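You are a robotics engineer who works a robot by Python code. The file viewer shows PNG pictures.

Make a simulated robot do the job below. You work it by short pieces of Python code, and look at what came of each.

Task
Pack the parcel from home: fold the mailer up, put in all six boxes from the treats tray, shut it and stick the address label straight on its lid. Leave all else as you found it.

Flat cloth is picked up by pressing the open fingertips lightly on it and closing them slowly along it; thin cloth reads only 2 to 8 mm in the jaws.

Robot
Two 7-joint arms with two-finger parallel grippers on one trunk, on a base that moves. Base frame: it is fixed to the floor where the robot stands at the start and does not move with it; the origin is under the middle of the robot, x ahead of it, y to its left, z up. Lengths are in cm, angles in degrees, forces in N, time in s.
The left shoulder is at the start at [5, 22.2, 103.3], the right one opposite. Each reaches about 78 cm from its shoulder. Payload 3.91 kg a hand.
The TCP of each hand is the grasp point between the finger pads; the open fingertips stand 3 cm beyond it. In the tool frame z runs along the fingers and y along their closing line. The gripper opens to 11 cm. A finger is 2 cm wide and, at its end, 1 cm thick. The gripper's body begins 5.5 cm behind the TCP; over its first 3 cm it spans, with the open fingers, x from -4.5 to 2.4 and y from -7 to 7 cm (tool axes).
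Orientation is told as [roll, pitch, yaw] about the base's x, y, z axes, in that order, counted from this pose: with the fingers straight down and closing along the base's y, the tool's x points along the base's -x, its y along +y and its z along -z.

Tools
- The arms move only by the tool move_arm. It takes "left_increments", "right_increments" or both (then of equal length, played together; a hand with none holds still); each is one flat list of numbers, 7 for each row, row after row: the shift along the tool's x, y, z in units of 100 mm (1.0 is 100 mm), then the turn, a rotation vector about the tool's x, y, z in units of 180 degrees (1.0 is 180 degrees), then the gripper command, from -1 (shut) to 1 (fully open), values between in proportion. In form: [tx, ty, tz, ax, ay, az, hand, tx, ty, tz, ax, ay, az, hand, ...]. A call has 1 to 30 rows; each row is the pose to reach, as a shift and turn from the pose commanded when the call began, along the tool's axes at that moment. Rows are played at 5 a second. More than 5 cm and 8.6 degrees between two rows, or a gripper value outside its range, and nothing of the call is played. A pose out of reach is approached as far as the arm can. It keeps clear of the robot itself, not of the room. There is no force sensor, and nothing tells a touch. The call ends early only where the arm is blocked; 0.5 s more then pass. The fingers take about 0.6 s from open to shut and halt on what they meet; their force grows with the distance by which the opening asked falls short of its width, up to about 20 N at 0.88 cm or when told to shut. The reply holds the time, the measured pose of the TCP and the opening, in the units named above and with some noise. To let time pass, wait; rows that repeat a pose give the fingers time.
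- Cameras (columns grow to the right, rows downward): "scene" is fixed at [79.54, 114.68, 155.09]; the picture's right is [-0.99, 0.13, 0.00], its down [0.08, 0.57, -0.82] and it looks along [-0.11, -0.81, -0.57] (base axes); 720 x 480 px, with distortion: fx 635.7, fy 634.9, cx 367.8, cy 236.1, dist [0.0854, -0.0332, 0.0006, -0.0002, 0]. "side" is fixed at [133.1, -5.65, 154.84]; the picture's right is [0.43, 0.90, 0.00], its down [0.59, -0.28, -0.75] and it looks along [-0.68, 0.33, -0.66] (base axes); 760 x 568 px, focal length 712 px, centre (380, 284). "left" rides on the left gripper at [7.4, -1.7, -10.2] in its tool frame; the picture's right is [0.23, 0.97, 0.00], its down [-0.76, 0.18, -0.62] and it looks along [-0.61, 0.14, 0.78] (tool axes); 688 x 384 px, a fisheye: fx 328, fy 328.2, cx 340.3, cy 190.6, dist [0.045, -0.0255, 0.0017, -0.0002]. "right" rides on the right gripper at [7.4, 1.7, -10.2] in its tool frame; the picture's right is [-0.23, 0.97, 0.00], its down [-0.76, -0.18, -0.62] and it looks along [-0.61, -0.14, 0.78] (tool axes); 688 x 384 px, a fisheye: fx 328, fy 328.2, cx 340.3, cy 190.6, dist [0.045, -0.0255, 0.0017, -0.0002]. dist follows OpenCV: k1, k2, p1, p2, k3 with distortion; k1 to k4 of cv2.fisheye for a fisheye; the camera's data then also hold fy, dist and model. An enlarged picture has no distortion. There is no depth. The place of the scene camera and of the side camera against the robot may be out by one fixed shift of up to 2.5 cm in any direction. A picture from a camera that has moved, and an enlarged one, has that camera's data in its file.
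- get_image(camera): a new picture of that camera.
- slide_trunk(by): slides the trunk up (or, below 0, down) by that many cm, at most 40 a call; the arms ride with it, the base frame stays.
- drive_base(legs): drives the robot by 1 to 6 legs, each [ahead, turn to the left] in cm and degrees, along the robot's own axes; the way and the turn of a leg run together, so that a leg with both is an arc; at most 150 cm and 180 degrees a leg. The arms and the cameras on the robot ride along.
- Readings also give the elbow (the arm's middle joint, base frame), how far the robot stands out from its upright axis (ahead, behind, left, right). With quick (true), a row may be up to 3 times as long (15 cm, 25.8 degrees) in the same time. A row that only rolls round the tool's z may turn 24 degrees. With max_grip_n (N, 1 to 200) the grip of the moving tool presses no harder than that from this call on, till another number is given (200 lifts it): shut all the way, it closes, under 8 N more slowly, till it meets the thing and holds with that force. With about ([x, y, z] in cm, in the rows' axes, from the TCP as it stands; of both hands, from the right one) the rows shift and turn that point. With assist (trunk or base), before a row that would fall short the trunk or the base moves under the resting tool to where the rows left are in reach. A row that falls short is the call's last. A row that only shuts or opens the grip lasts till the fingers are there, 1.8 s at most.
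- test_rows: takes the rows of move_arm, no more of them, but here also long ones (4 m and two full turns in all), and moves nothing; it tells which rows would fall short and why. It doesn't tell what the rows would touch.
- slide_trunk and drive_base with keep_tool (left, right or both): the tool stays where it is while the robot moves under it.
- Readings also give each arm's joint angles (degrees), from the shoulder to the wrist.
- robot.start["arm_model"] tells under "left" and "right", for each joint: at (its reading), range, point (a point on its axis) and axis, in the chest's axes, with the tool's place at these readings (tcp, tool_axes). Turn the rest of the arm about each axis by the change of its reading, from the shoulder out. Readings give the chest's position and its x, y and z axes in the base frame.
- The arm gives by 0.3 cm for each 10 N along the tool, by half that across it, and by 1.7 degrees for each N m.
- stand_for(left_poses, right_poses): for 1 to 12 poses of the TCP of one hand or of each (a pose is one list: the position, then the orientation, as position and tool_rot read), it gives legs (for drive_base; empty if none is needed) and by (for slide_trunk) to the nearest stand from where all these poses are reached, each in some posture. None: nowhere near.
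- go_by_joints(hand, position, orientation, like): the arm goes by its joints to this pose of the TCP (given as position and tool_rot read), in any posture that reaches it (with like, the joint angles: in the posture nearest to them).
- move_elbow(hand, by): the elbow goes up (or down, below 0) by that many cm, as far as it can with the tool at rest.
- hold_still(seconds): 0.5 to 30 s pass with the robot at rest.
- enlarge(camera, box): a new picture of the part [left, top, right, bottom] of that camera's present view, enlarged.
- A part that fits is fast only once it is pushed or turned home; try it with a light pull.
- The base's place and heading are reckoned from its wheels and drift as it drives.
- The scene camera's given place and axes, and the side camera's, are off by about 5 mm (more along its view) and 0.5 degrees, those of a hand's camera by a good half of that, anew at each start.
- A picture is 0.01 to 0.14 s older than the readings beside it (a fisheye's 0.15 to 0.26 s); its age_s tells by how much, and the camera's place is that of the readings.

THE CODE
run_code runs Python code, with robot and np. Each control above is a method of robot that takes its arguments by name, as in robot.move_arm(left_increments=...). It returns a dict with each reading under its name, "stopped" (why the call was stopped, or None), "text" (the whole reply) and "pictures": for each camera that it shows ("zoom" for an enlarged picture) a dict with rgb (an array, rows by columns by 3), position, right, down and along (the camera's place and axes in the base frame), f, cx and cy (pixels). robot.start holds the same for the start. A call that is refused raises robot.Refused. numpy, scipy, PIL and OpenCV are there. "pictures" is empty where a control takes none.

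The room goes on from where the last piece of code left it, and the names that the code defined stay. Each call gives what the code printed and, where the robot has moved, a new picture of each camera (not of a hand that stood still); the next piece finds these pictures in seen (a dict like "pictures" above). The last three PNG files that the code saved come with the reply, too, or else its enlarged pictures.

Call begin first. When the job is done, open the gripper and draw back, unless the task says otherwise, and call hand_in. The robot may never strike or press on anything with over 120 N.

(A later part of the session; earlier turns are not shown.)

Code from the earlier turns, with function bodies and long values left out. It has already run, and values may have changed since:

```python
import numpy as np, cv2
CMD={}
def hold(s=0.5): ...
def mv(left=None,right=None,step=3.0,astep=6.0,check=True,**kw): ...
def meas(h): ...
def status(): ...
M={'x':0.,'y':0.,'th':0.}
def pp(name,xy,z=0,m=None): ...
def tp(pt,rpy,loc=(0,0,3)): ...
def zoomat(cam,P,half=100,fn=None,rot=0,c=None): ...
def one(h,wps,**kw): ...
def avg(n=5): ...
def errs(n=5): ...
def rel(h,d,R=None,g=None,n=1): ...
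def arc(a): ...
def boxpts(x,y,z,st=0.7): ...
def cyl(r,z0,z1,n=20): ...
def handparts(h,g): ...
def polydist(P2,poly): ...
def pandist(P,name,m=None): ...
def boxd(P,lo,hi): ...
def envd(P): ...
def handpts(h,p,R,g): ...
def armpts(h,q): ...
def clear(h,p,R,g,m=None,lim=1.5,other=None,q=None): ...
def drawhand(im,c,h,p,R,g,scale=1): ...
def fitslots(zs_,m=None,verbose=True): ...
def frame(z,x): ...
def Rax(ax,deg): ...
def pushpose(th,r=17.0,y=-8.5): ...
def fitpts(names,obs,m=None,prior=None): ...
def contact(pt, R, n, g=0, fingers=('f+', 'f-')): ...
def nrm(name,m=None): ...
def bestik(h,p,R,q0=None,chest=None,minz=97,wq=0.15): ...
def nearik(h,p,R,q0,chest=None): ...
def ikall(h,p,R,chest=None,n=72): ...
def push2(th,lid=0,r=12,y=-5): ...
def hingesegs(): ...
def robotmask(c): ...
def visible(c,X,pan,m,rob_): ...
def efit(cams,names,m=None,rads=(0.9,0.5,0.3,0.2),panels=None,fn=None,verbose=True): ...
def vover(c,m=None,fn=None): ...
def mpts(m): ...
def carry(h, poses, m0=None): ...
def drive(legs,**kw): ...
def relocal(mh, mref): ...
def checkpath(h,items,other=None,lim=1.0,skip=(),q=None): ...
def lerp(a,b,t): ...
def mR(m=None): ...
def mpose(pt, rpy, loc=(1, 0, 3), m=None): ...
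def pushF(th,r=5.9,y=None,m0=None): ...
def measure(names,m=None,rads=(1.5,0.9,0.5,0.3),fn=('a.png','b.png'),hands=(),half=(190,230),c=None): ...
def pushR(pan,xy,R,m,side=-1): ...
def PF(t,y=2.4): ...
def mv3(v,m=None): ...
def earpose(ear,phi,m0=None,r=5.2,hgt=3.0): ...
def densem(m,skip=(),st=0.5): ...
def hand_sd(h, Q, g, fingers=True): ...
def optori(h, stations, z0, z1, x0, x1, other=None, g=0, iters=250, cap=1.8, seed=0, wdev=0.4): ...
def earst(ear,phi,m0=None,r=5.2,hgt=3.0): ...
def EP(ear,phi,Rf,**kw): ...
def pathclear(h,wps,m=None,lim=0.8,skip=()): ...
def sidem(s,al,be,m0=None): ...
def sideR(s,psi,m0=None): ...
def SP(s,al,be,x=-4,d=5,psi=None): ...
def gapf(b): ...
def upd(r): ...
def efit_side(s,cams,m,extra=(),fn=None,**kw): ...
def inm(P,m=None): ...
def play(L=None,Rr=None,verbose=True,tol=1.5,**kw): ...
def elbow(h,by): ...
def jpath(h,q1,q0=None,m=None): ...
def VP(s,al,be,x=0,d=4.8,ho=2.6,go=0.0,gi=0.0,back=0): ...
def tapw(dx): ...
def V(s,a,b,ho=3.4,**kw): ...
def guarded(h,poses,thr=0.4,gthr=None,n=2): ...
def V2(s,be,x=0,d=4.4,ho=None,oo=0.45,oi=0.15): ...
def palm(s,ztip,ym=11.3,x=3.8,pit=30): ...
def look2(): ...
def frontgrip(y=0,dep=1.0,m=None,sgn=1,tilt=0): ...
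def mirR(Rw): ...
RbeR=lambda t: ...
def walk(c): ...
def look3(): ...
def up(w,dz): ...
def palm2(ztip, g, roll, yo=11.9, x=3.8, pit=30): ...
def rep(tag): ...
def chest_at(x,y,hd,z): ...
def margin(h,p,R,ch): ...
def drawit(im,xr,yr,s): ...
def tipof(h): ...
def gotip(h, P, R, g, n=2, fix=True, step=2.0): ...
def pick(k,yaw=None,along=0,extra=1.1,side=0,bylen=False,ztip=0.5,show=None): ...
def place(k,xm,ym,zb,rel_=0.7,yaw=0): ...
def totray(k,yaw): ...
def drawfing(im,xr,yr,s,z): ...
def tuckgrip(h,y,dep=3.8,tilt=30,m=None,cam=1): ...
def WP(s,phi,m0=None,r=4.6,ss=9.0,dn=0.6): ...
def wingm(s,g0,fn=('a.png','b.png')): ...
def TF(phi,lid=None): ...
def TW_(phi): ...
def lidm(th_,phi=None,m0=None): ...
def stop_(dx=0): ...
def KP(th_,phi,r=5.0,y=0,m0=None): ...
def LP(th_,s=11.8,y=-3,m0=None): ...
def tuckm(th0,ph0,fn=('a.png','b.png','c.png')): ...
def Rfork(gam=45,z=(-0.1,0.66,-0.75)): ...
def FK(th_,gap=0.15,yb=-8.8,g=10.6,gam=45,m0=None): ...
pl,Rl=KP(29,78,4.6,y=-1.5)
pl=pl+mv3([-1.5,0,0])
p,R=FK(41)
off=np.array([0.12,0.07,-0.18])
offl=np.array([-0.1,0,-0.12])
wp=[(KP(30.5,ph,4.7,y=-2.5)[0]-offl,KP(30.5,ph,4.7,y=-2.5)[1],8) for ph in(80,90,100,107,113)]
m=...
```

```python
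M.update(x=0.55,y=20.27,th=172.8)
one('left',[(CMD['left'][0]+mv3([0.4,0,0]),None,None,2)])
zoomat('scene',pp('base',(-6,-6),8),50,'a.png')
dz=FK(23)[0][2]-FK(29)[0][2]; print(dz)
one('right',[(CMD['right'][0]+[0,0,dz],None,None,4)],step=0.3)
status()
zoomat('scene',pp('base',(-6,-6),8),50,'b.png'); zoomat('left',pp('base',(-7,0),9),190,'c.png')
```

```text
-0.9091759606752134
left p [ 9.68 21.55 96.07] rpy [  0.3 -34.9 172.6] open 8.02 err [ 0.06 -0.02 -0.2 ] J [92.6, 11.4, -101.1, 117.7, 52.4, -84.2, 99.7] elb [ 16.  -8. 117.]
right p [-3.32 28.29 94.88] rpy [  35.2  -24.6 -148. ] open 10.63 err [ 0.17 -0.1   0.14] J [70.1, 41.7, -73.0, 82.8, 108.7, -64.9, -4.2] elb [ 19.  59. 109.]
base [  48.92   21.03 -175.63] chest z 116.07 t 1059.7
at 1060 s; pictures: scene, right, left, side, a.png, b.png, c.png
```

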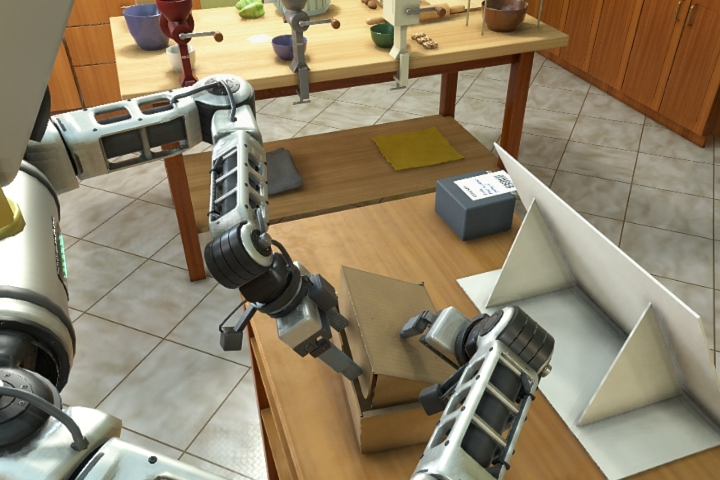

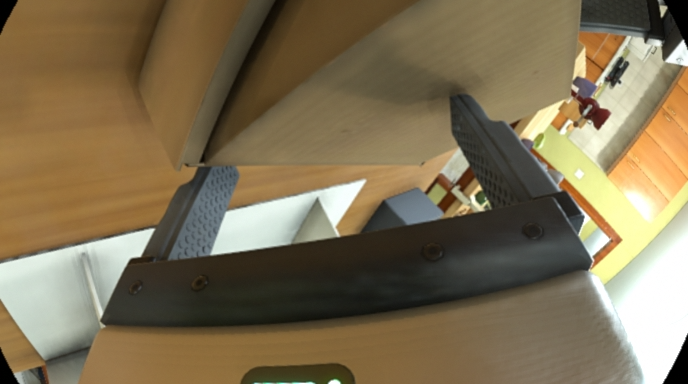

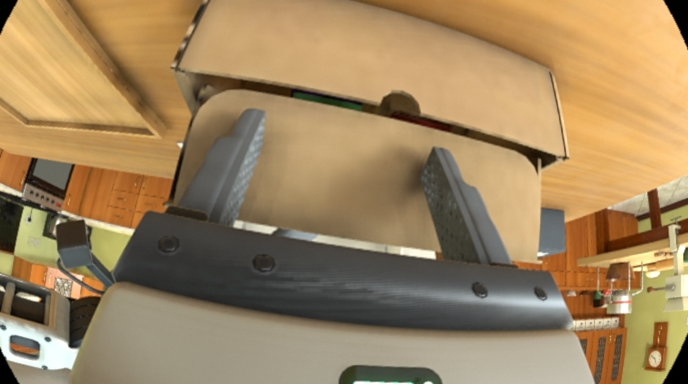

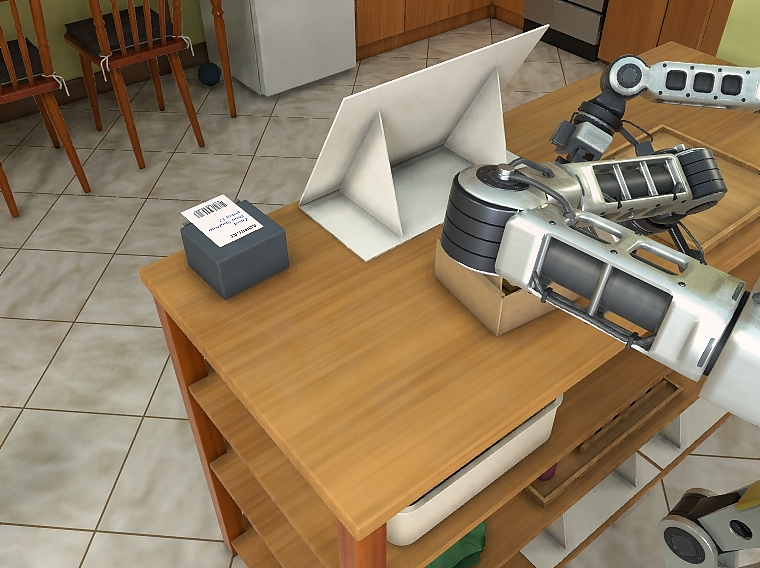

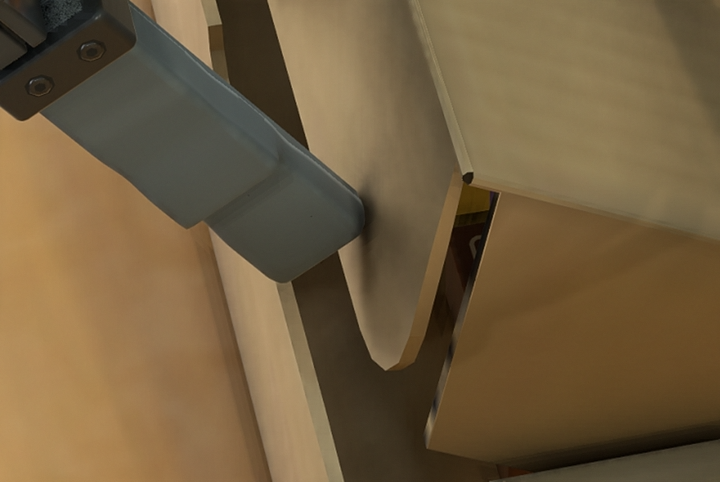

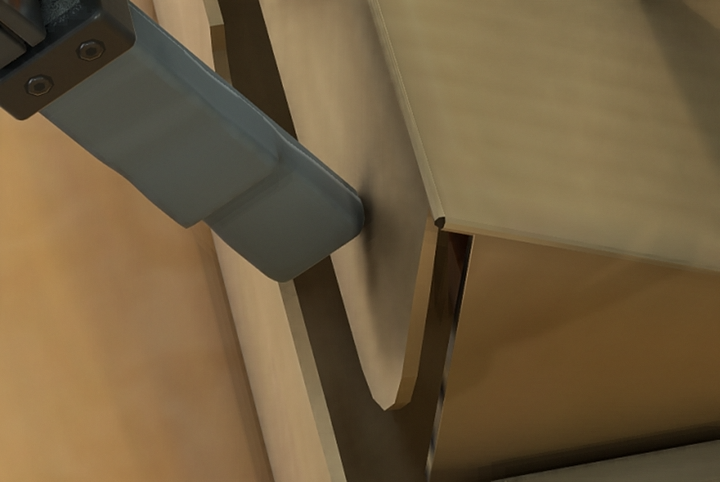

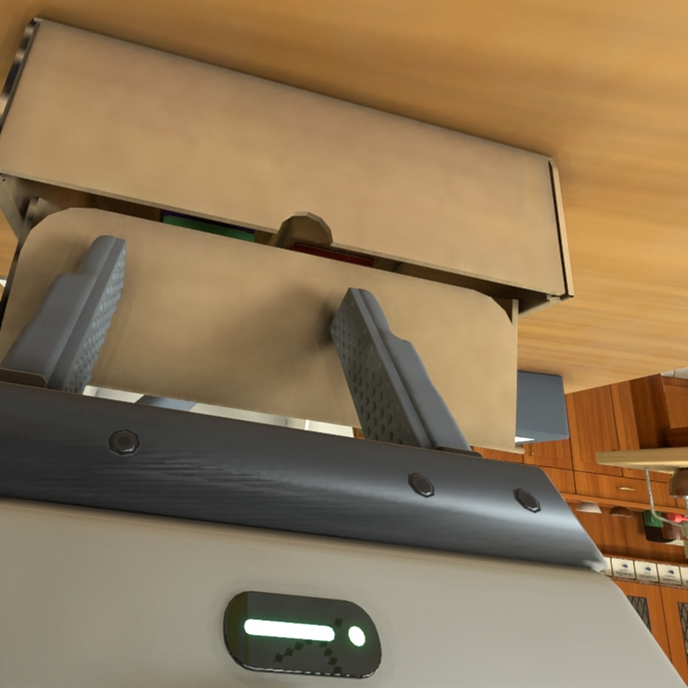

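```python
one('left',[(CMD['left'][0]+mv3([-0.4,0,-0.1]),None,None,2)])
print(meas('right')[0]-CMD['right'][0])
dz=FK(19)[0][2]-FK(23)[0][2]; print(dz)
one('right',[(CMD['right'][0]+[0,0,dz],None,None,4)],step=0.3)
hold(0.5);status()
m=measure(['x','y','th','lid','tuck'],lidm(20,106),rads=(0.7,0.5,0.3),hands=[('left',pp('base',(-7,0),9),190),('right',pp('base',(5,-8),8),190)],fn=None,c=(4,24,88),half=(80,120))
print('lid',180-m['back']-m['lid'],'tip',inm(pp('tuck',(35.8,0),-0.3,m),m))
zoomat('scene',pp('base',(-6,-6),8),50,'b.png'); zoomat('left',pp('base',(-7,0),9),190,'c.png')
```

```text
[ 0.16  0.   -0.06]
-0.5593052060231685
left p [10.06 21.47 95.87] rpy [  0.4 -34.6 172.4] open 8.02 err [ 0.04 -0.05 -0.3 ] J [92.3, 11.4, -101.3, 118.4, 52.2, -84.6, 100.3] elb [ 16.  -8. 117.]
right p [-3.29 28.36 94.47] rpy [  35.7  -24.6 -148.1] open 10.72 err [ 0.2  -0.03  0.29] J [69.4, 41.6, -72.8, 82.2, 109.0, -64.8, -5.0] elb [ 19.  59. 108.]
base [  48.91   21.03 -175.63] chest z 116.07 t 1062.1
{'x': 0.43, 'y': 20.34, 'th': 172.84, 'lid': 64.76, 'tuck': 104.66} n 140 med 0.64
lid 23.744193079434226 tip [-7.36 -0.    6.72]
at 1062 s; pictures: scene, right, left, side, b.png, c.png
```

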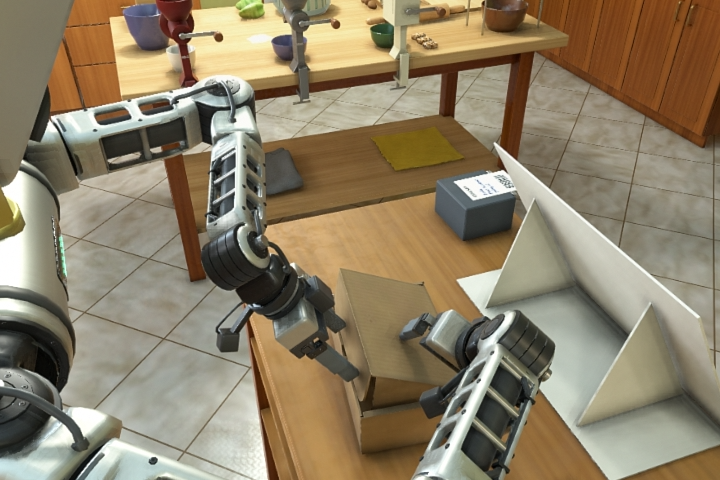

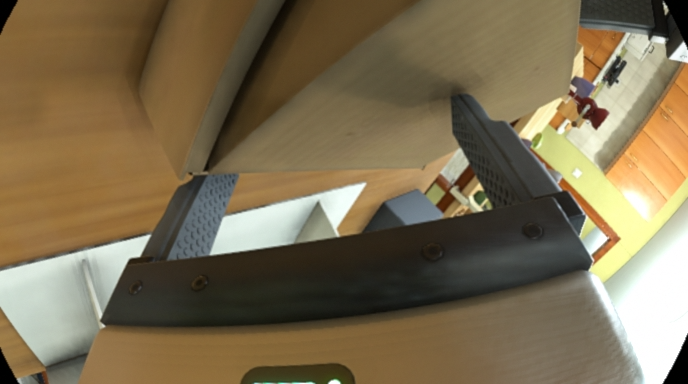

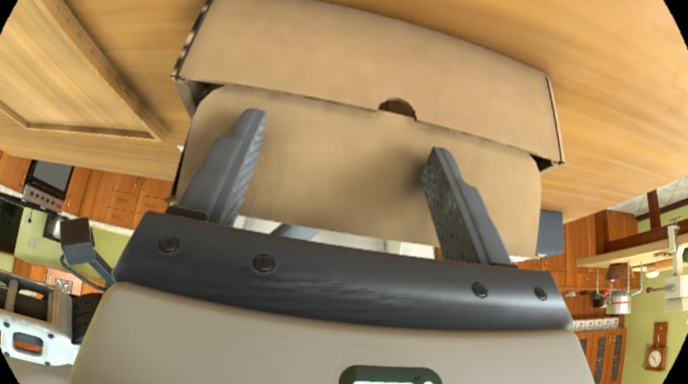

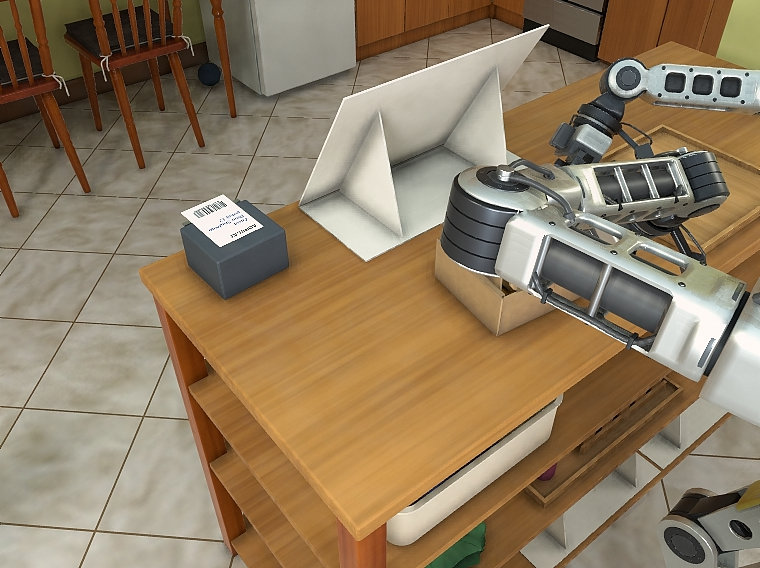

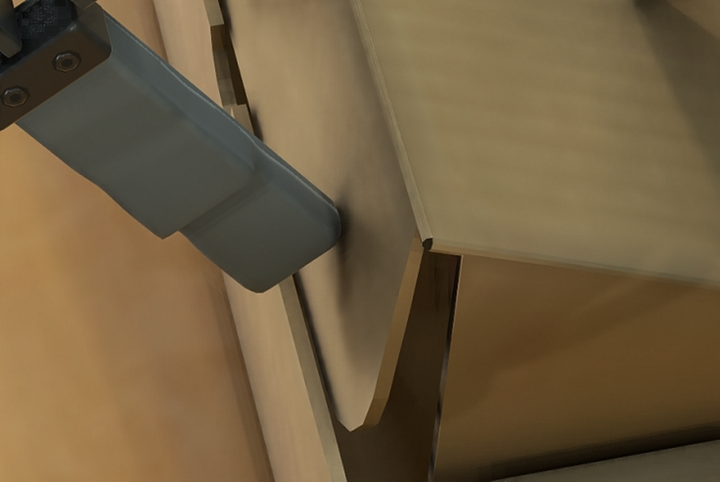

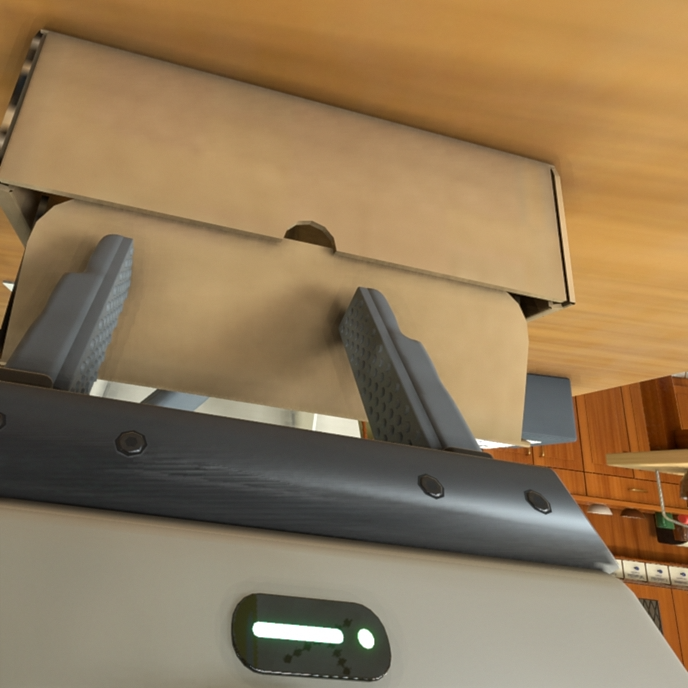

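```python
M.update(x=0.45,y=20.32,th=172.8)
one('left',[(CMD['left'][0]+mv3([-0.8,0,-0.2]),None,None,3),(CMD['left'][0]+mv3([-2.5,0.5,0.5]),None,None,3)])
hold(0.5);status()
m=measure(['x','y','th','lid','tuck'],lidm(21,102),rads=(0.7,0.5,0.3),hands=[('left',pp('base',(-7,0),9),190),('right',pp('base',(5,-8),8),190)],fn=('a.png','b.png','c.png'),c=(4,24,88),half=(80,120))
print('lid',180-m['back']-m['lid'],'tip',inm(pp('tuck',(35.8,0),-0.3,m),m))
```

```text
left p [12.28 20.65 96.41] rpy [  0.3 -35.  172.5] open 8.02 err [-0.15 -0.06 -0.26] J [93.0, 12.1, -101.5, 124.0, 52.0, -87.3, 104.4] elb [ 17.  -8. 118.]
right p [-3.35 28.4  94.26] rpy [  35.6  -24.4 -148.1] open 10.64 err [0.14 0.01 0.08] J [69.2, 41.5, -73.0, 82.2, 108.7, -64.5, -5.1] elb [ 19.  59. 109.]
base [  48.91   21.03 -175.63] chest z 116.29 t 1064.2
{'x': 0.71, 'y': 20.27, 'th': 172.5, 'lid': 64.95, 'tuck': 103.54} n 158 med 1.0
lid 23.549143436524346 tip [-7.48  0.    6.7 ]
at 1064 s; pictures: scene, left, side, a.png, b.png, c.png
```

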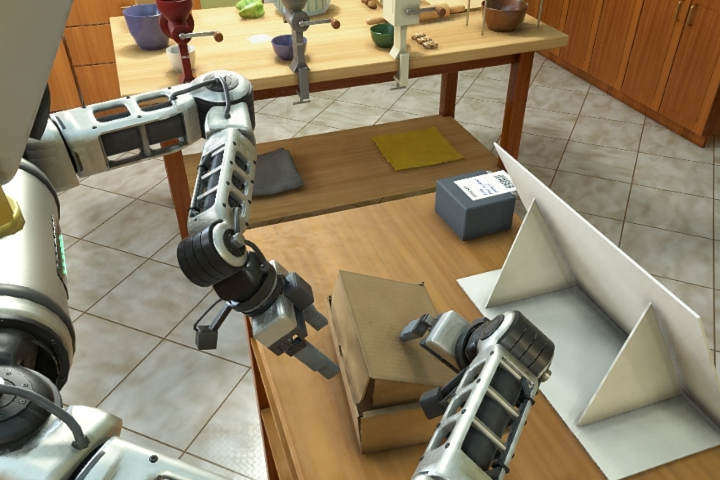

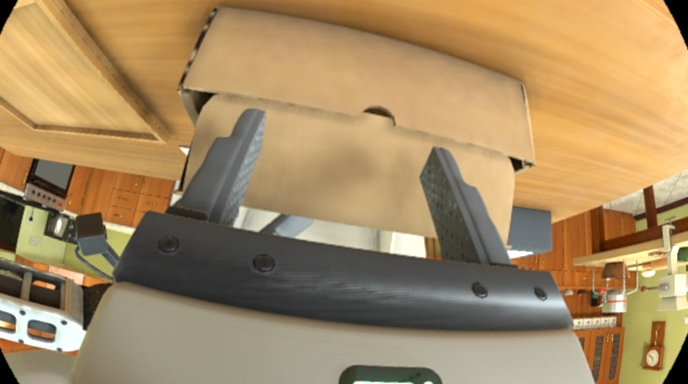

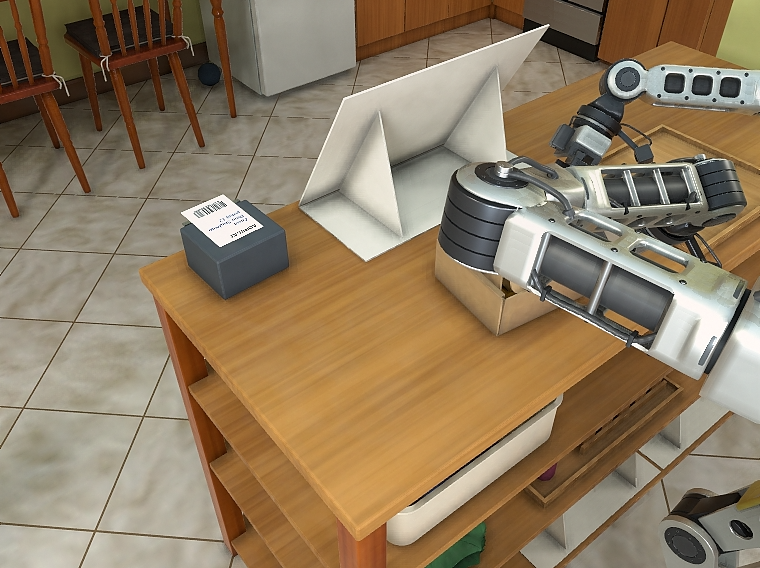

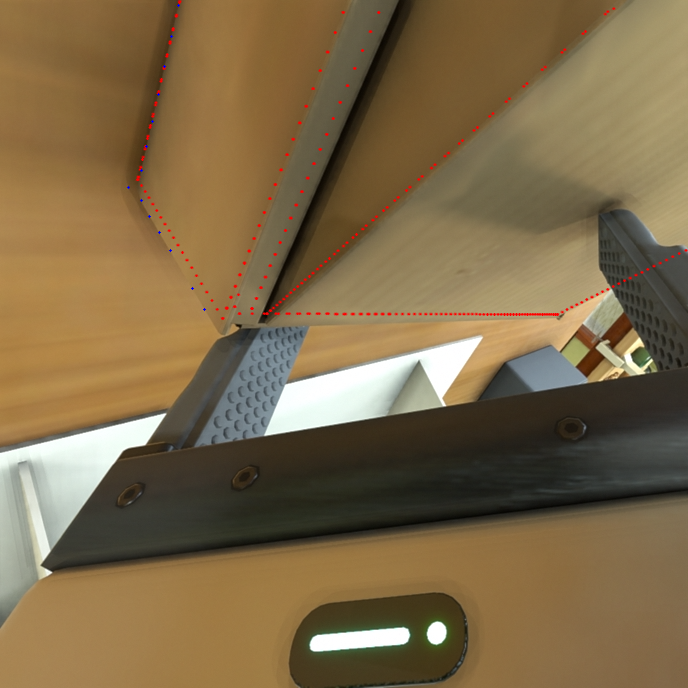

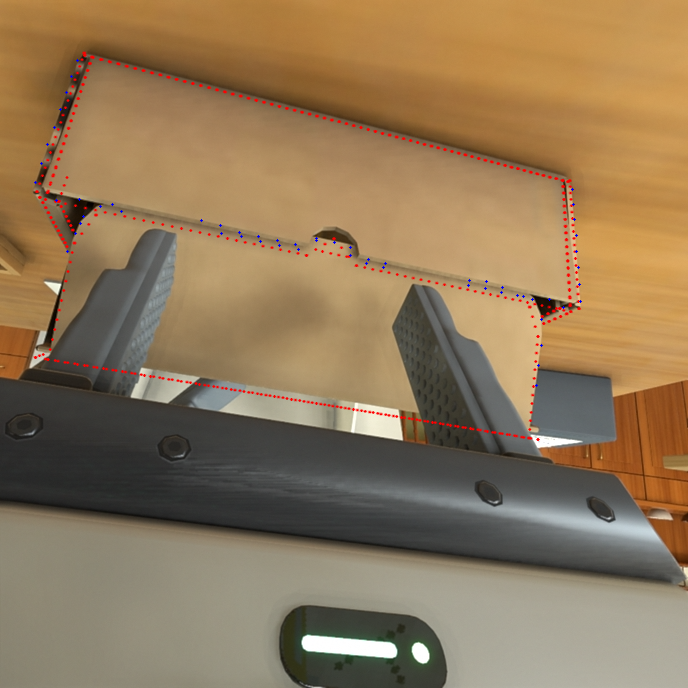

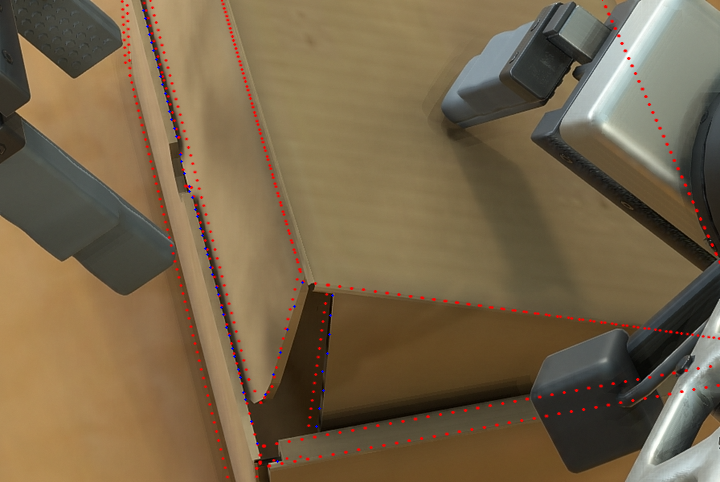

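```python
M.update(x=0.6,y=20.3,th=172.6)
p0=CMD['right'][0].copy()
guarded('right',[(p0+mv3([0.4,0,-0.15]),None)]+[(p0+mv3([0.45,0,-d]),None) for d in(0.5,0.9,1.3,1.7)],thr=0.6,n=3)
hold(0.5);status()
m=measure(['x','y','th','lid','tuck'],lidm(8,94),rads=(0.7,0.5,0.3),hands=[('left',pp('base',(-7,0),7),190),('right',pp('base',(5,-8),8),190)],fn=('a.png','b.png','c.png'),c=(4,24,88),half=(80,120))
print('lid',180-m['back']-m['lid'],'tip',inm(pp('tuck',(35.8,0),-0.3,m),m))
```

```text
(0, array([-0.28, -0.08, -0.07]), 0.03)
(1, array([-0.32,  0.05,  0.09]), 0.04)
(2, array([-0.26,  0.06, -0.11]), 0.04)
(3, array([-0.32, -0.06, -0.01]), 0.04)
(4, array([-0.28, -0.02, -0.19]), 0.07)
left p [12.28 20.65 96.4 ] rpy [  0.3 -35.  172.5] open 8.02 err [-0.15 -0.06 -0.27] J [93.0, 12.1, -101.5, 124.0, 52.0, -87.3, 104.4] elb [ 17.  -8. 118.]
right p [-3.66 28.43 92.29] rpy [  35.6  -24.1 -147.9] open 10.67 err [ 0.27 -0.02 -0.19] J [67.3, 40.3, -73.1, 79.9, 108.2, -63.8, -7.2] elb [ 19.  59. 108.]
base [  48.91   21.03 -175.63] chest z 116.29 t 1069.1
{'x': 0.93, 'y': 20.01, 'th': 172.49, 'lid': 72.57, 'tuck': 98.86} n 127 med 0.84
lid 15.925599311646067 tip [-7.82 -0.    4.8 ]
at 1069 s; pictures: scene, right, side, a.png, b.png, c.png
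```

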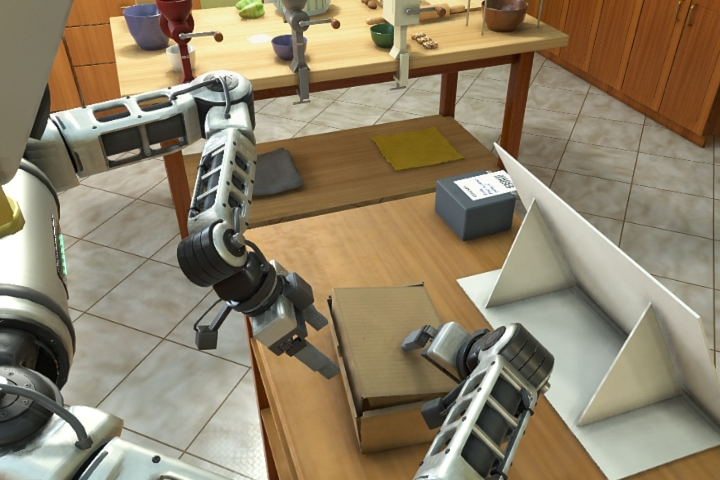

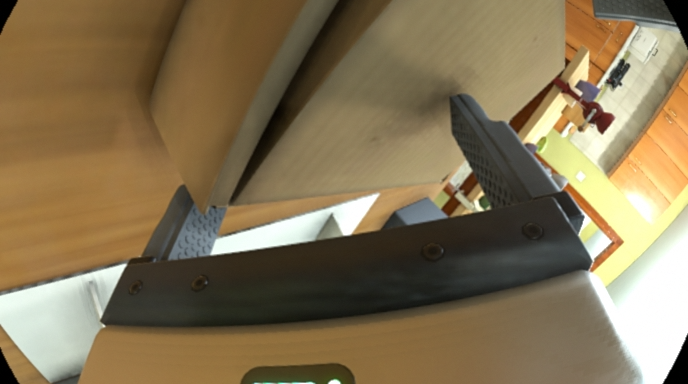

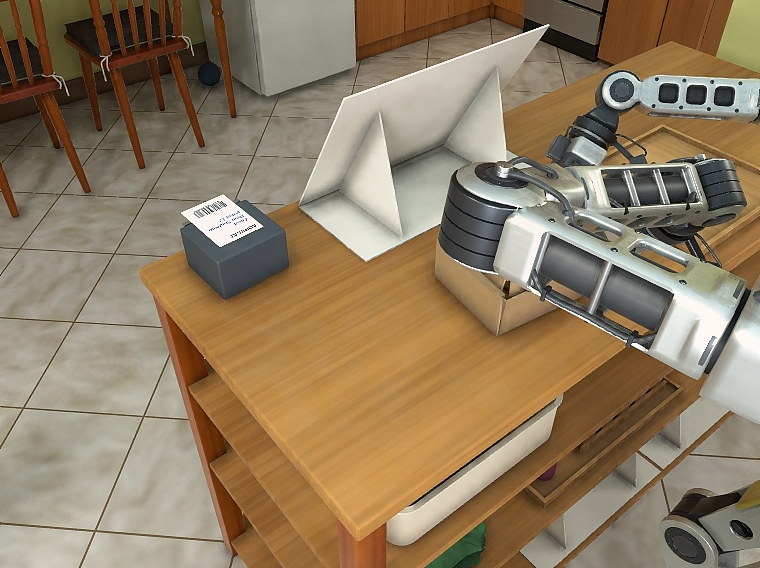

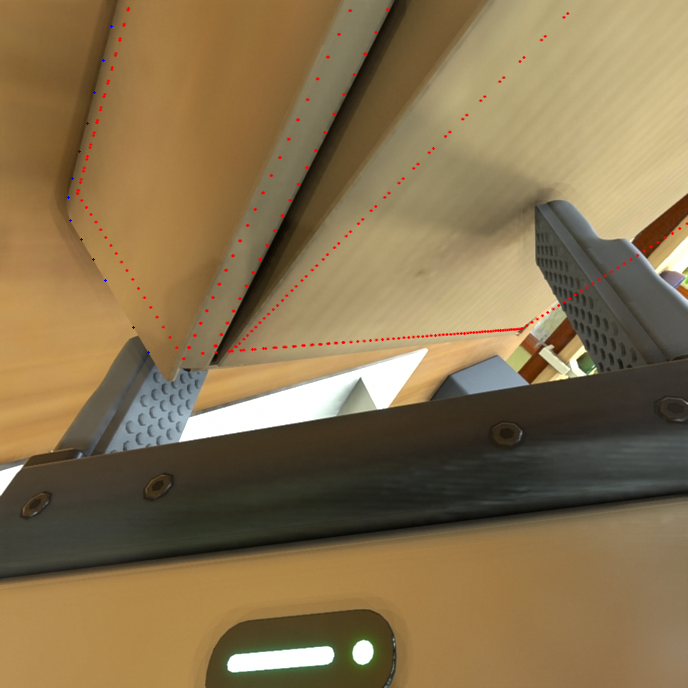

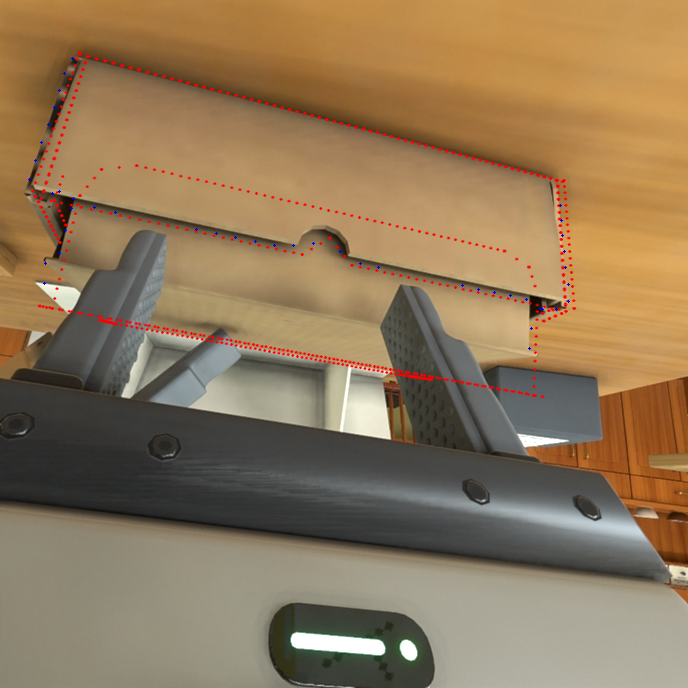

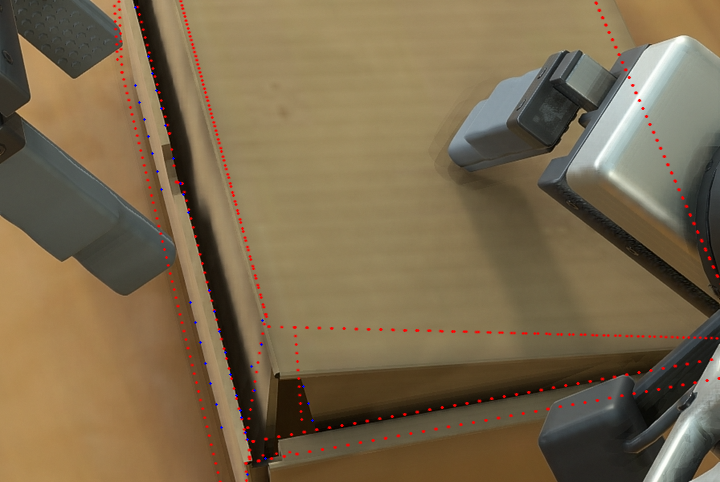

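```python
p0=CMD['right'][0].copy()
guarded('right',[(p0+mv3([0,0,-d]),None) for d in(0.3,0.6,0.9,1.1)],thr=0.55,n=3)
hold(0.5);status()
zoomat('scene',pp('base',(-2,-3),8),90,'a.png'); zoomat('left',pp('base',(-7,0),7),190,'b.png'); zoomat('right',pp('base',(3,-8),8),190,'c.png')
```

```text
(0, array([-0.24,  0.02, -0.16]), 0.05)
(1, array([-0.3 , -0.07, -0.08]), 0.05)
(2, array([-0.25, -0.06, -0.12]), 0.05)
(3, array([-0.26,  0.06, -0.03]), 0.04)
left p [12.27 20.65 96.4 ] rpy [  0.3 -35.  172.5] open 8.02 err [-0.16 -0.06 -0.27] J [93.0, 12.1, -101.5, 124.0, 52.0, -87.3, 104.4] elb [ 17.  -8. 118.]
right p [-3.68 28.36 91.33] rpy [  35.4  -24.3 -148.2] open 10.64 err [ 0.25 -0.09 -0.05] J [66.2, 40.0, -73.2, 79.1, 107.8, -63.0, -8.2] elb [ 19.  59. 107.]
base [  48.91   21.03 -175.63] chest z 116.29 t 1073.0
at 1073 s; pictures: scene, right, side, a.png, b.png, c.png
```

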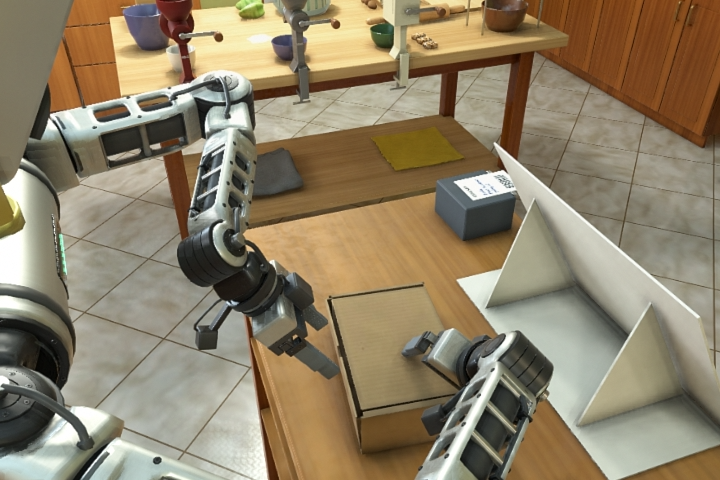

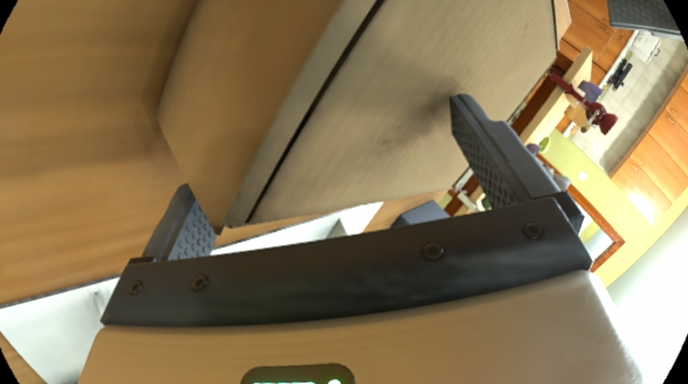

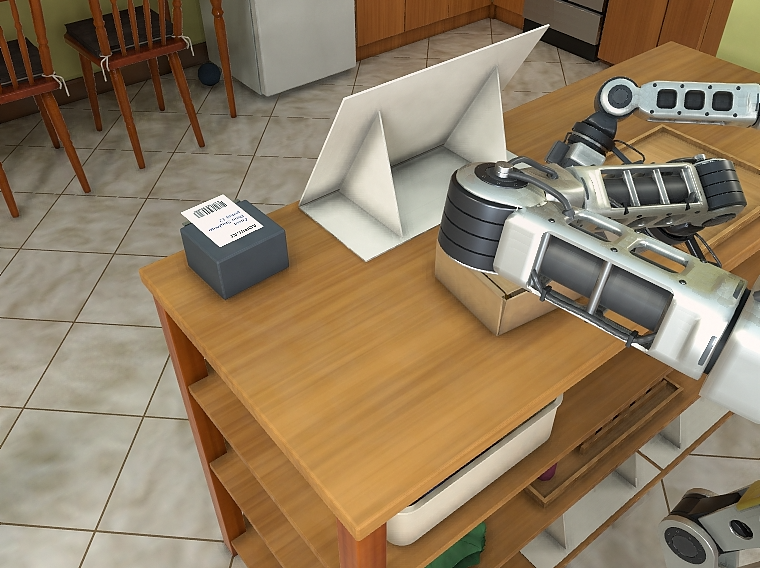

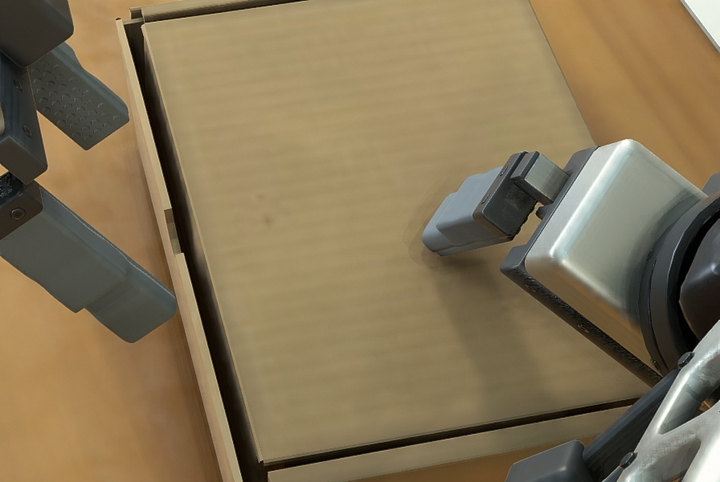

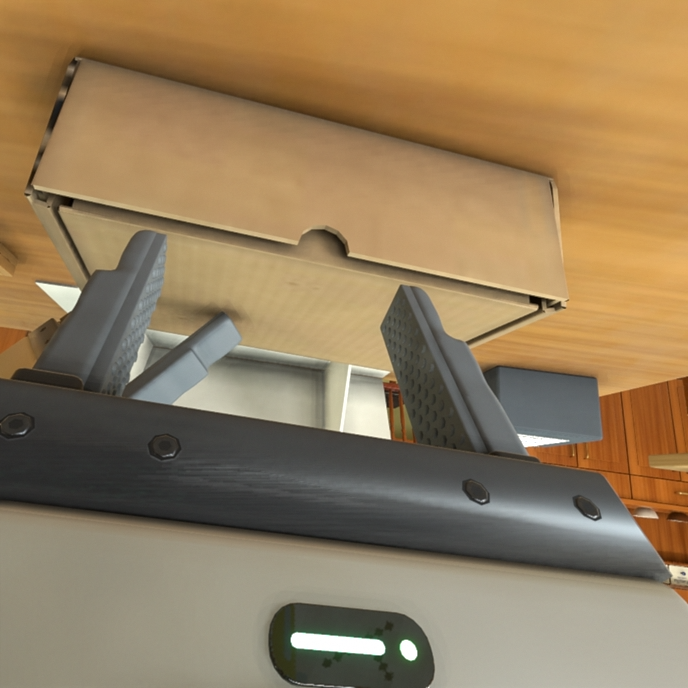

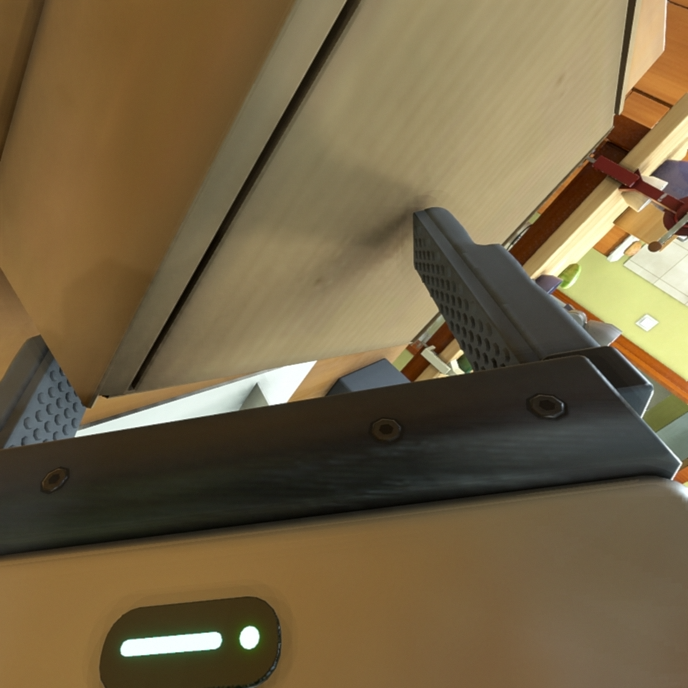

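```python
p0=CMD['right'][0].copy()
guarded('right',[(p0+mv3([0,0,-d]),None) for d in(0.15,0.3)],thr=0.5,n=3)
for i in range(4): hold(30)
status()
zoomat('scene',pp('base',(-2,-3),8),90,'a.png'); zoomat('left',pp('base',(-7,0),7),190,'b.png')
```

```text
(0, array([-0.16,  0.01, -0.16]), 0.07)
(1, array([-0.29, -0.06, -0.13]), 0.06)
left p [12.28 20.65 96.4 ] rpy [  0.3 -35.  172.5] open 8.02 err [-0.15 -0.06 -0.27] J [93.0, 12.1, -101.5, 124.0, 52.0, -87.3, 104.4] elb [ 17.  -8. 118.]
right p [-3.63 28.46 90.93] rpy [  35.7  -24.2 -148.2] open 10.66 err [ 0.3   0.02 -0.15] J [65.8, 39.9, -73.1, 78.8, 107.8, -62.8, -8.5] elb [ 19.  59. 107.]
base [  48.91   21.03 -175.63] chest z 116.29 t 1194.7
at 1195 s; pictures: scene, right, side, a.png, b.png
```

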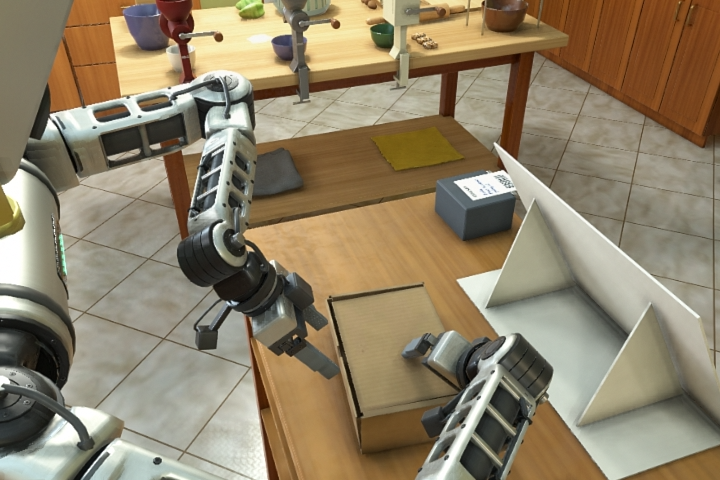

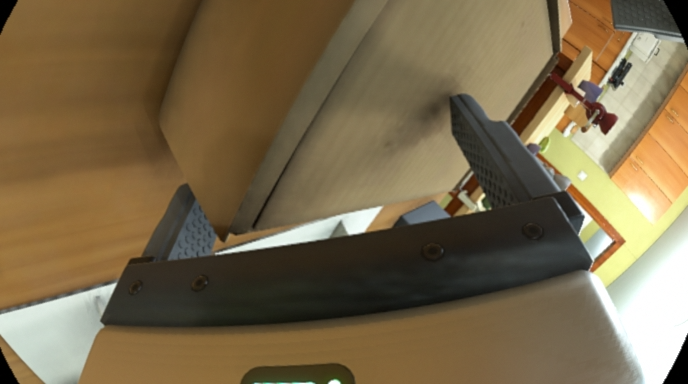

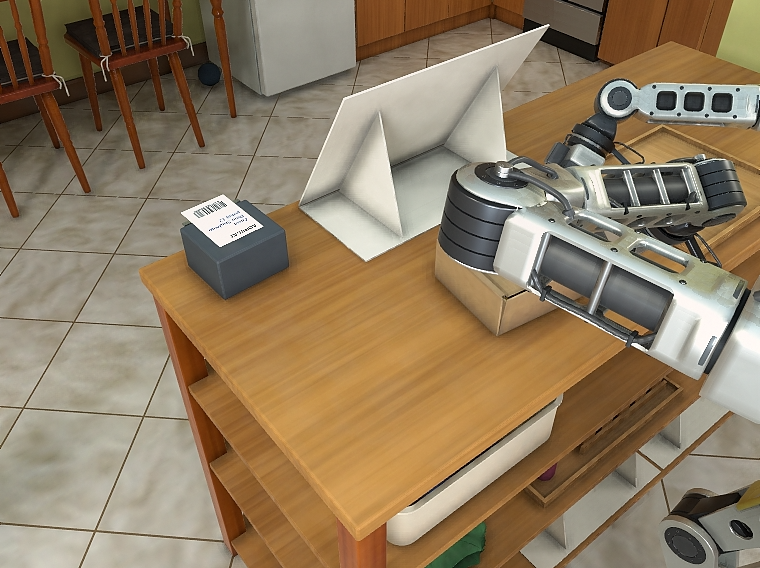

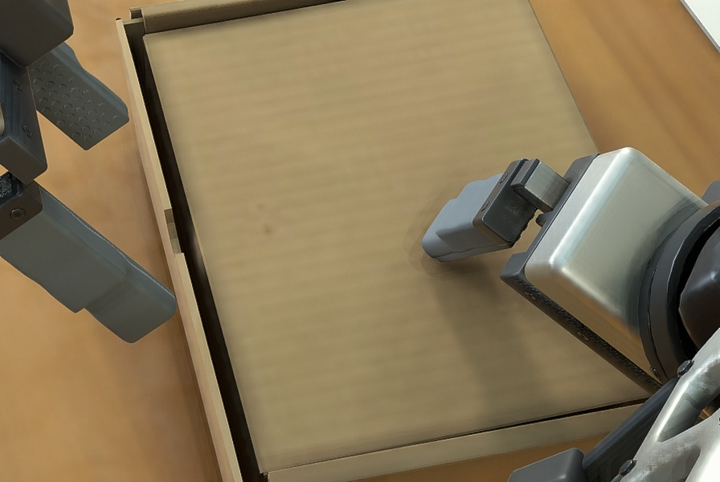

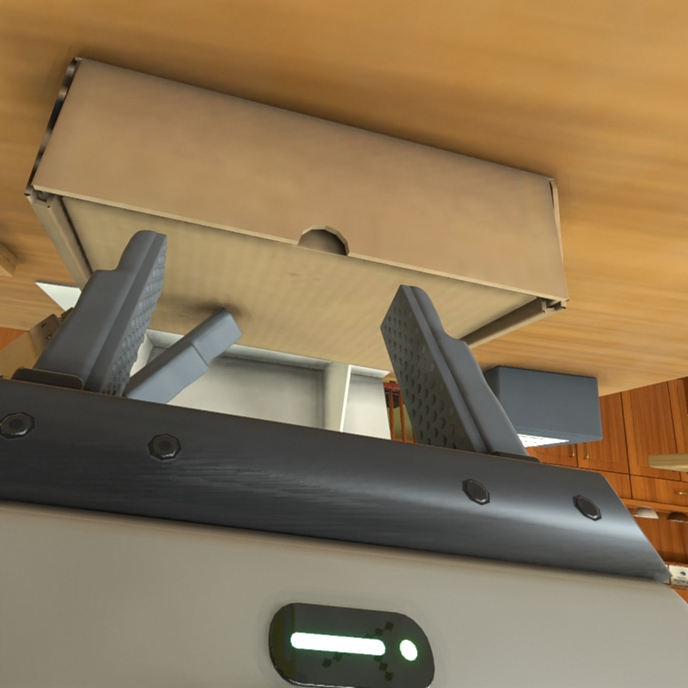

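```python
p0=CMD['right'][0].copy()
one('right',[(p0+mv3([0.1,0,1.0]),None,None),(p0+mv3([0.4,0,2.2]),None,None,3)],step=0.15)
hold(5)
zoomat('scene',pp('base',(-2,-3),8),90,'a.png'); zoomat('left',pp('base',(-7,0),7),190,'b.png'); zoomat('right',pp('base',(3,-8),8),190,'c.png')
```

```text
at 1203 s; pictures: scene, right, side, a.png, b.png, c.png
```

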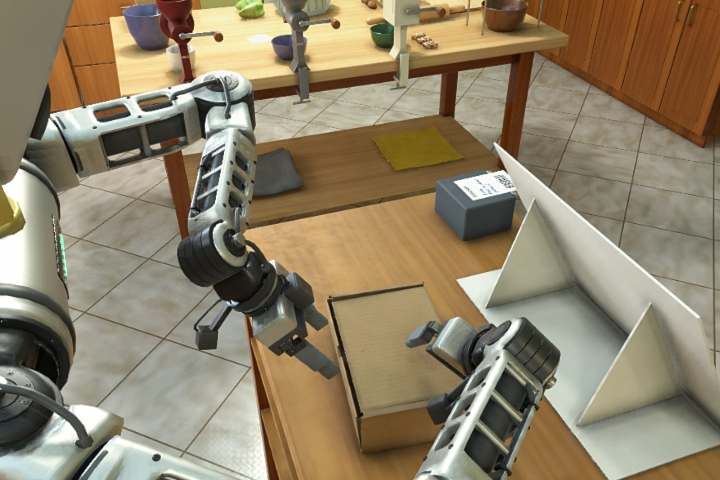

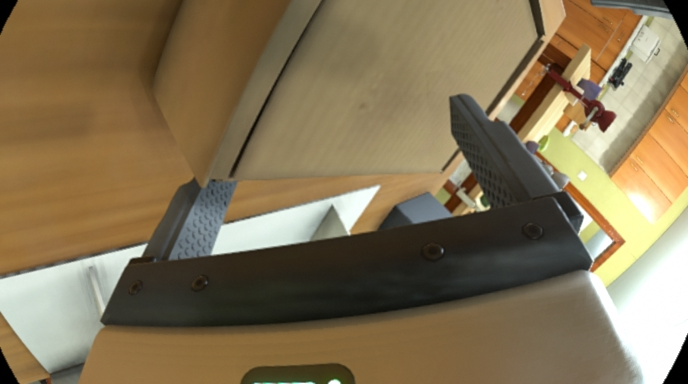

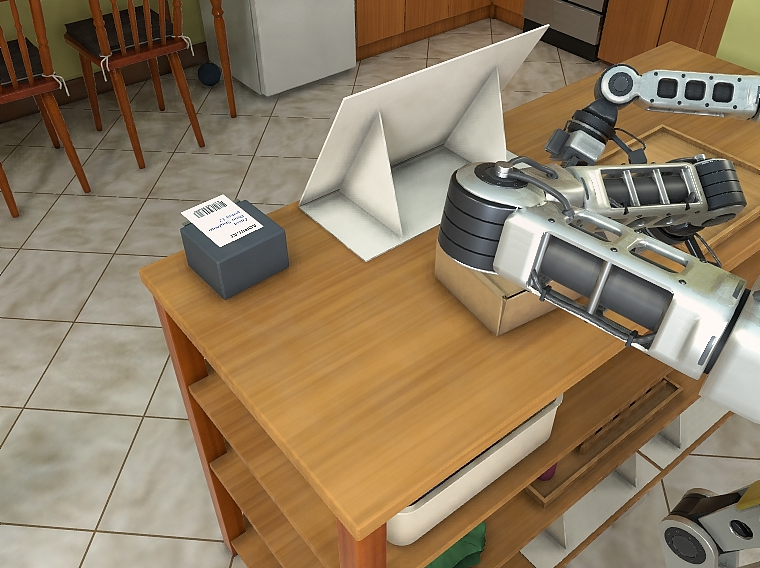

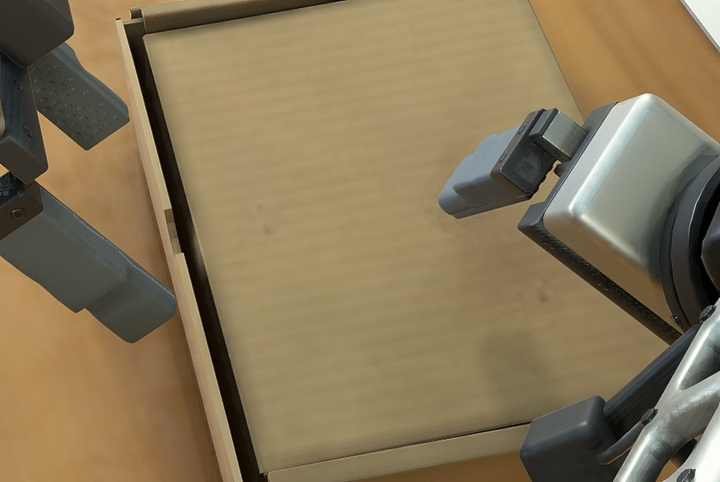

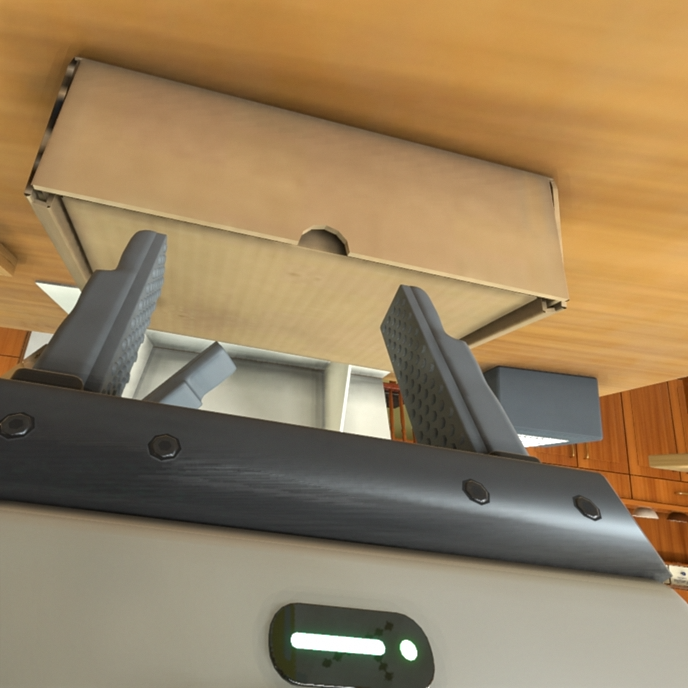

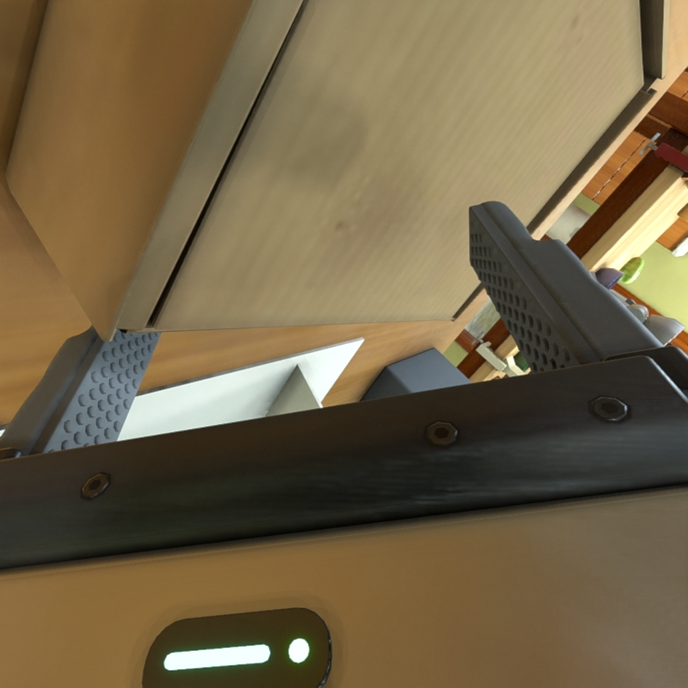

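```python
M.update(x=0.65,y=20.3,th=172.6,back=90,lid=92,tuck=90,front=90)
p0=CMD['right'][0].copy()
wr=[(p0+mv3([0.6,0,5]),None,None),(p0+mv3([0,-2,12]),None,None)]
wl=[(CMD['left'][0]+mv3([0,2,10]),None,None)]
pathclear('right',wr)
mv(left=wl,right=wr); hold(0.5)
m=measure(['x','y','th'],M,rads=(0.7,0.5,0.3),hands=[('left',pp('base',(0,0),7),190)],fn=('a.png',),c=(0,20,88),half=(110,120))
zoomat('side',[-31,-12.6,90],70,'b.png'); zoomat('scene',[-31,-12.6,90],55,'c.png')
```

```text
right path clearance min 1.0 at 0/14 
{'x': 0.93, 'y': 19.88, 'th': 172.95} n 87 med 0.72
at 1205 s; pictures: scene, right, left, side, a.png, b.png, c.png
```

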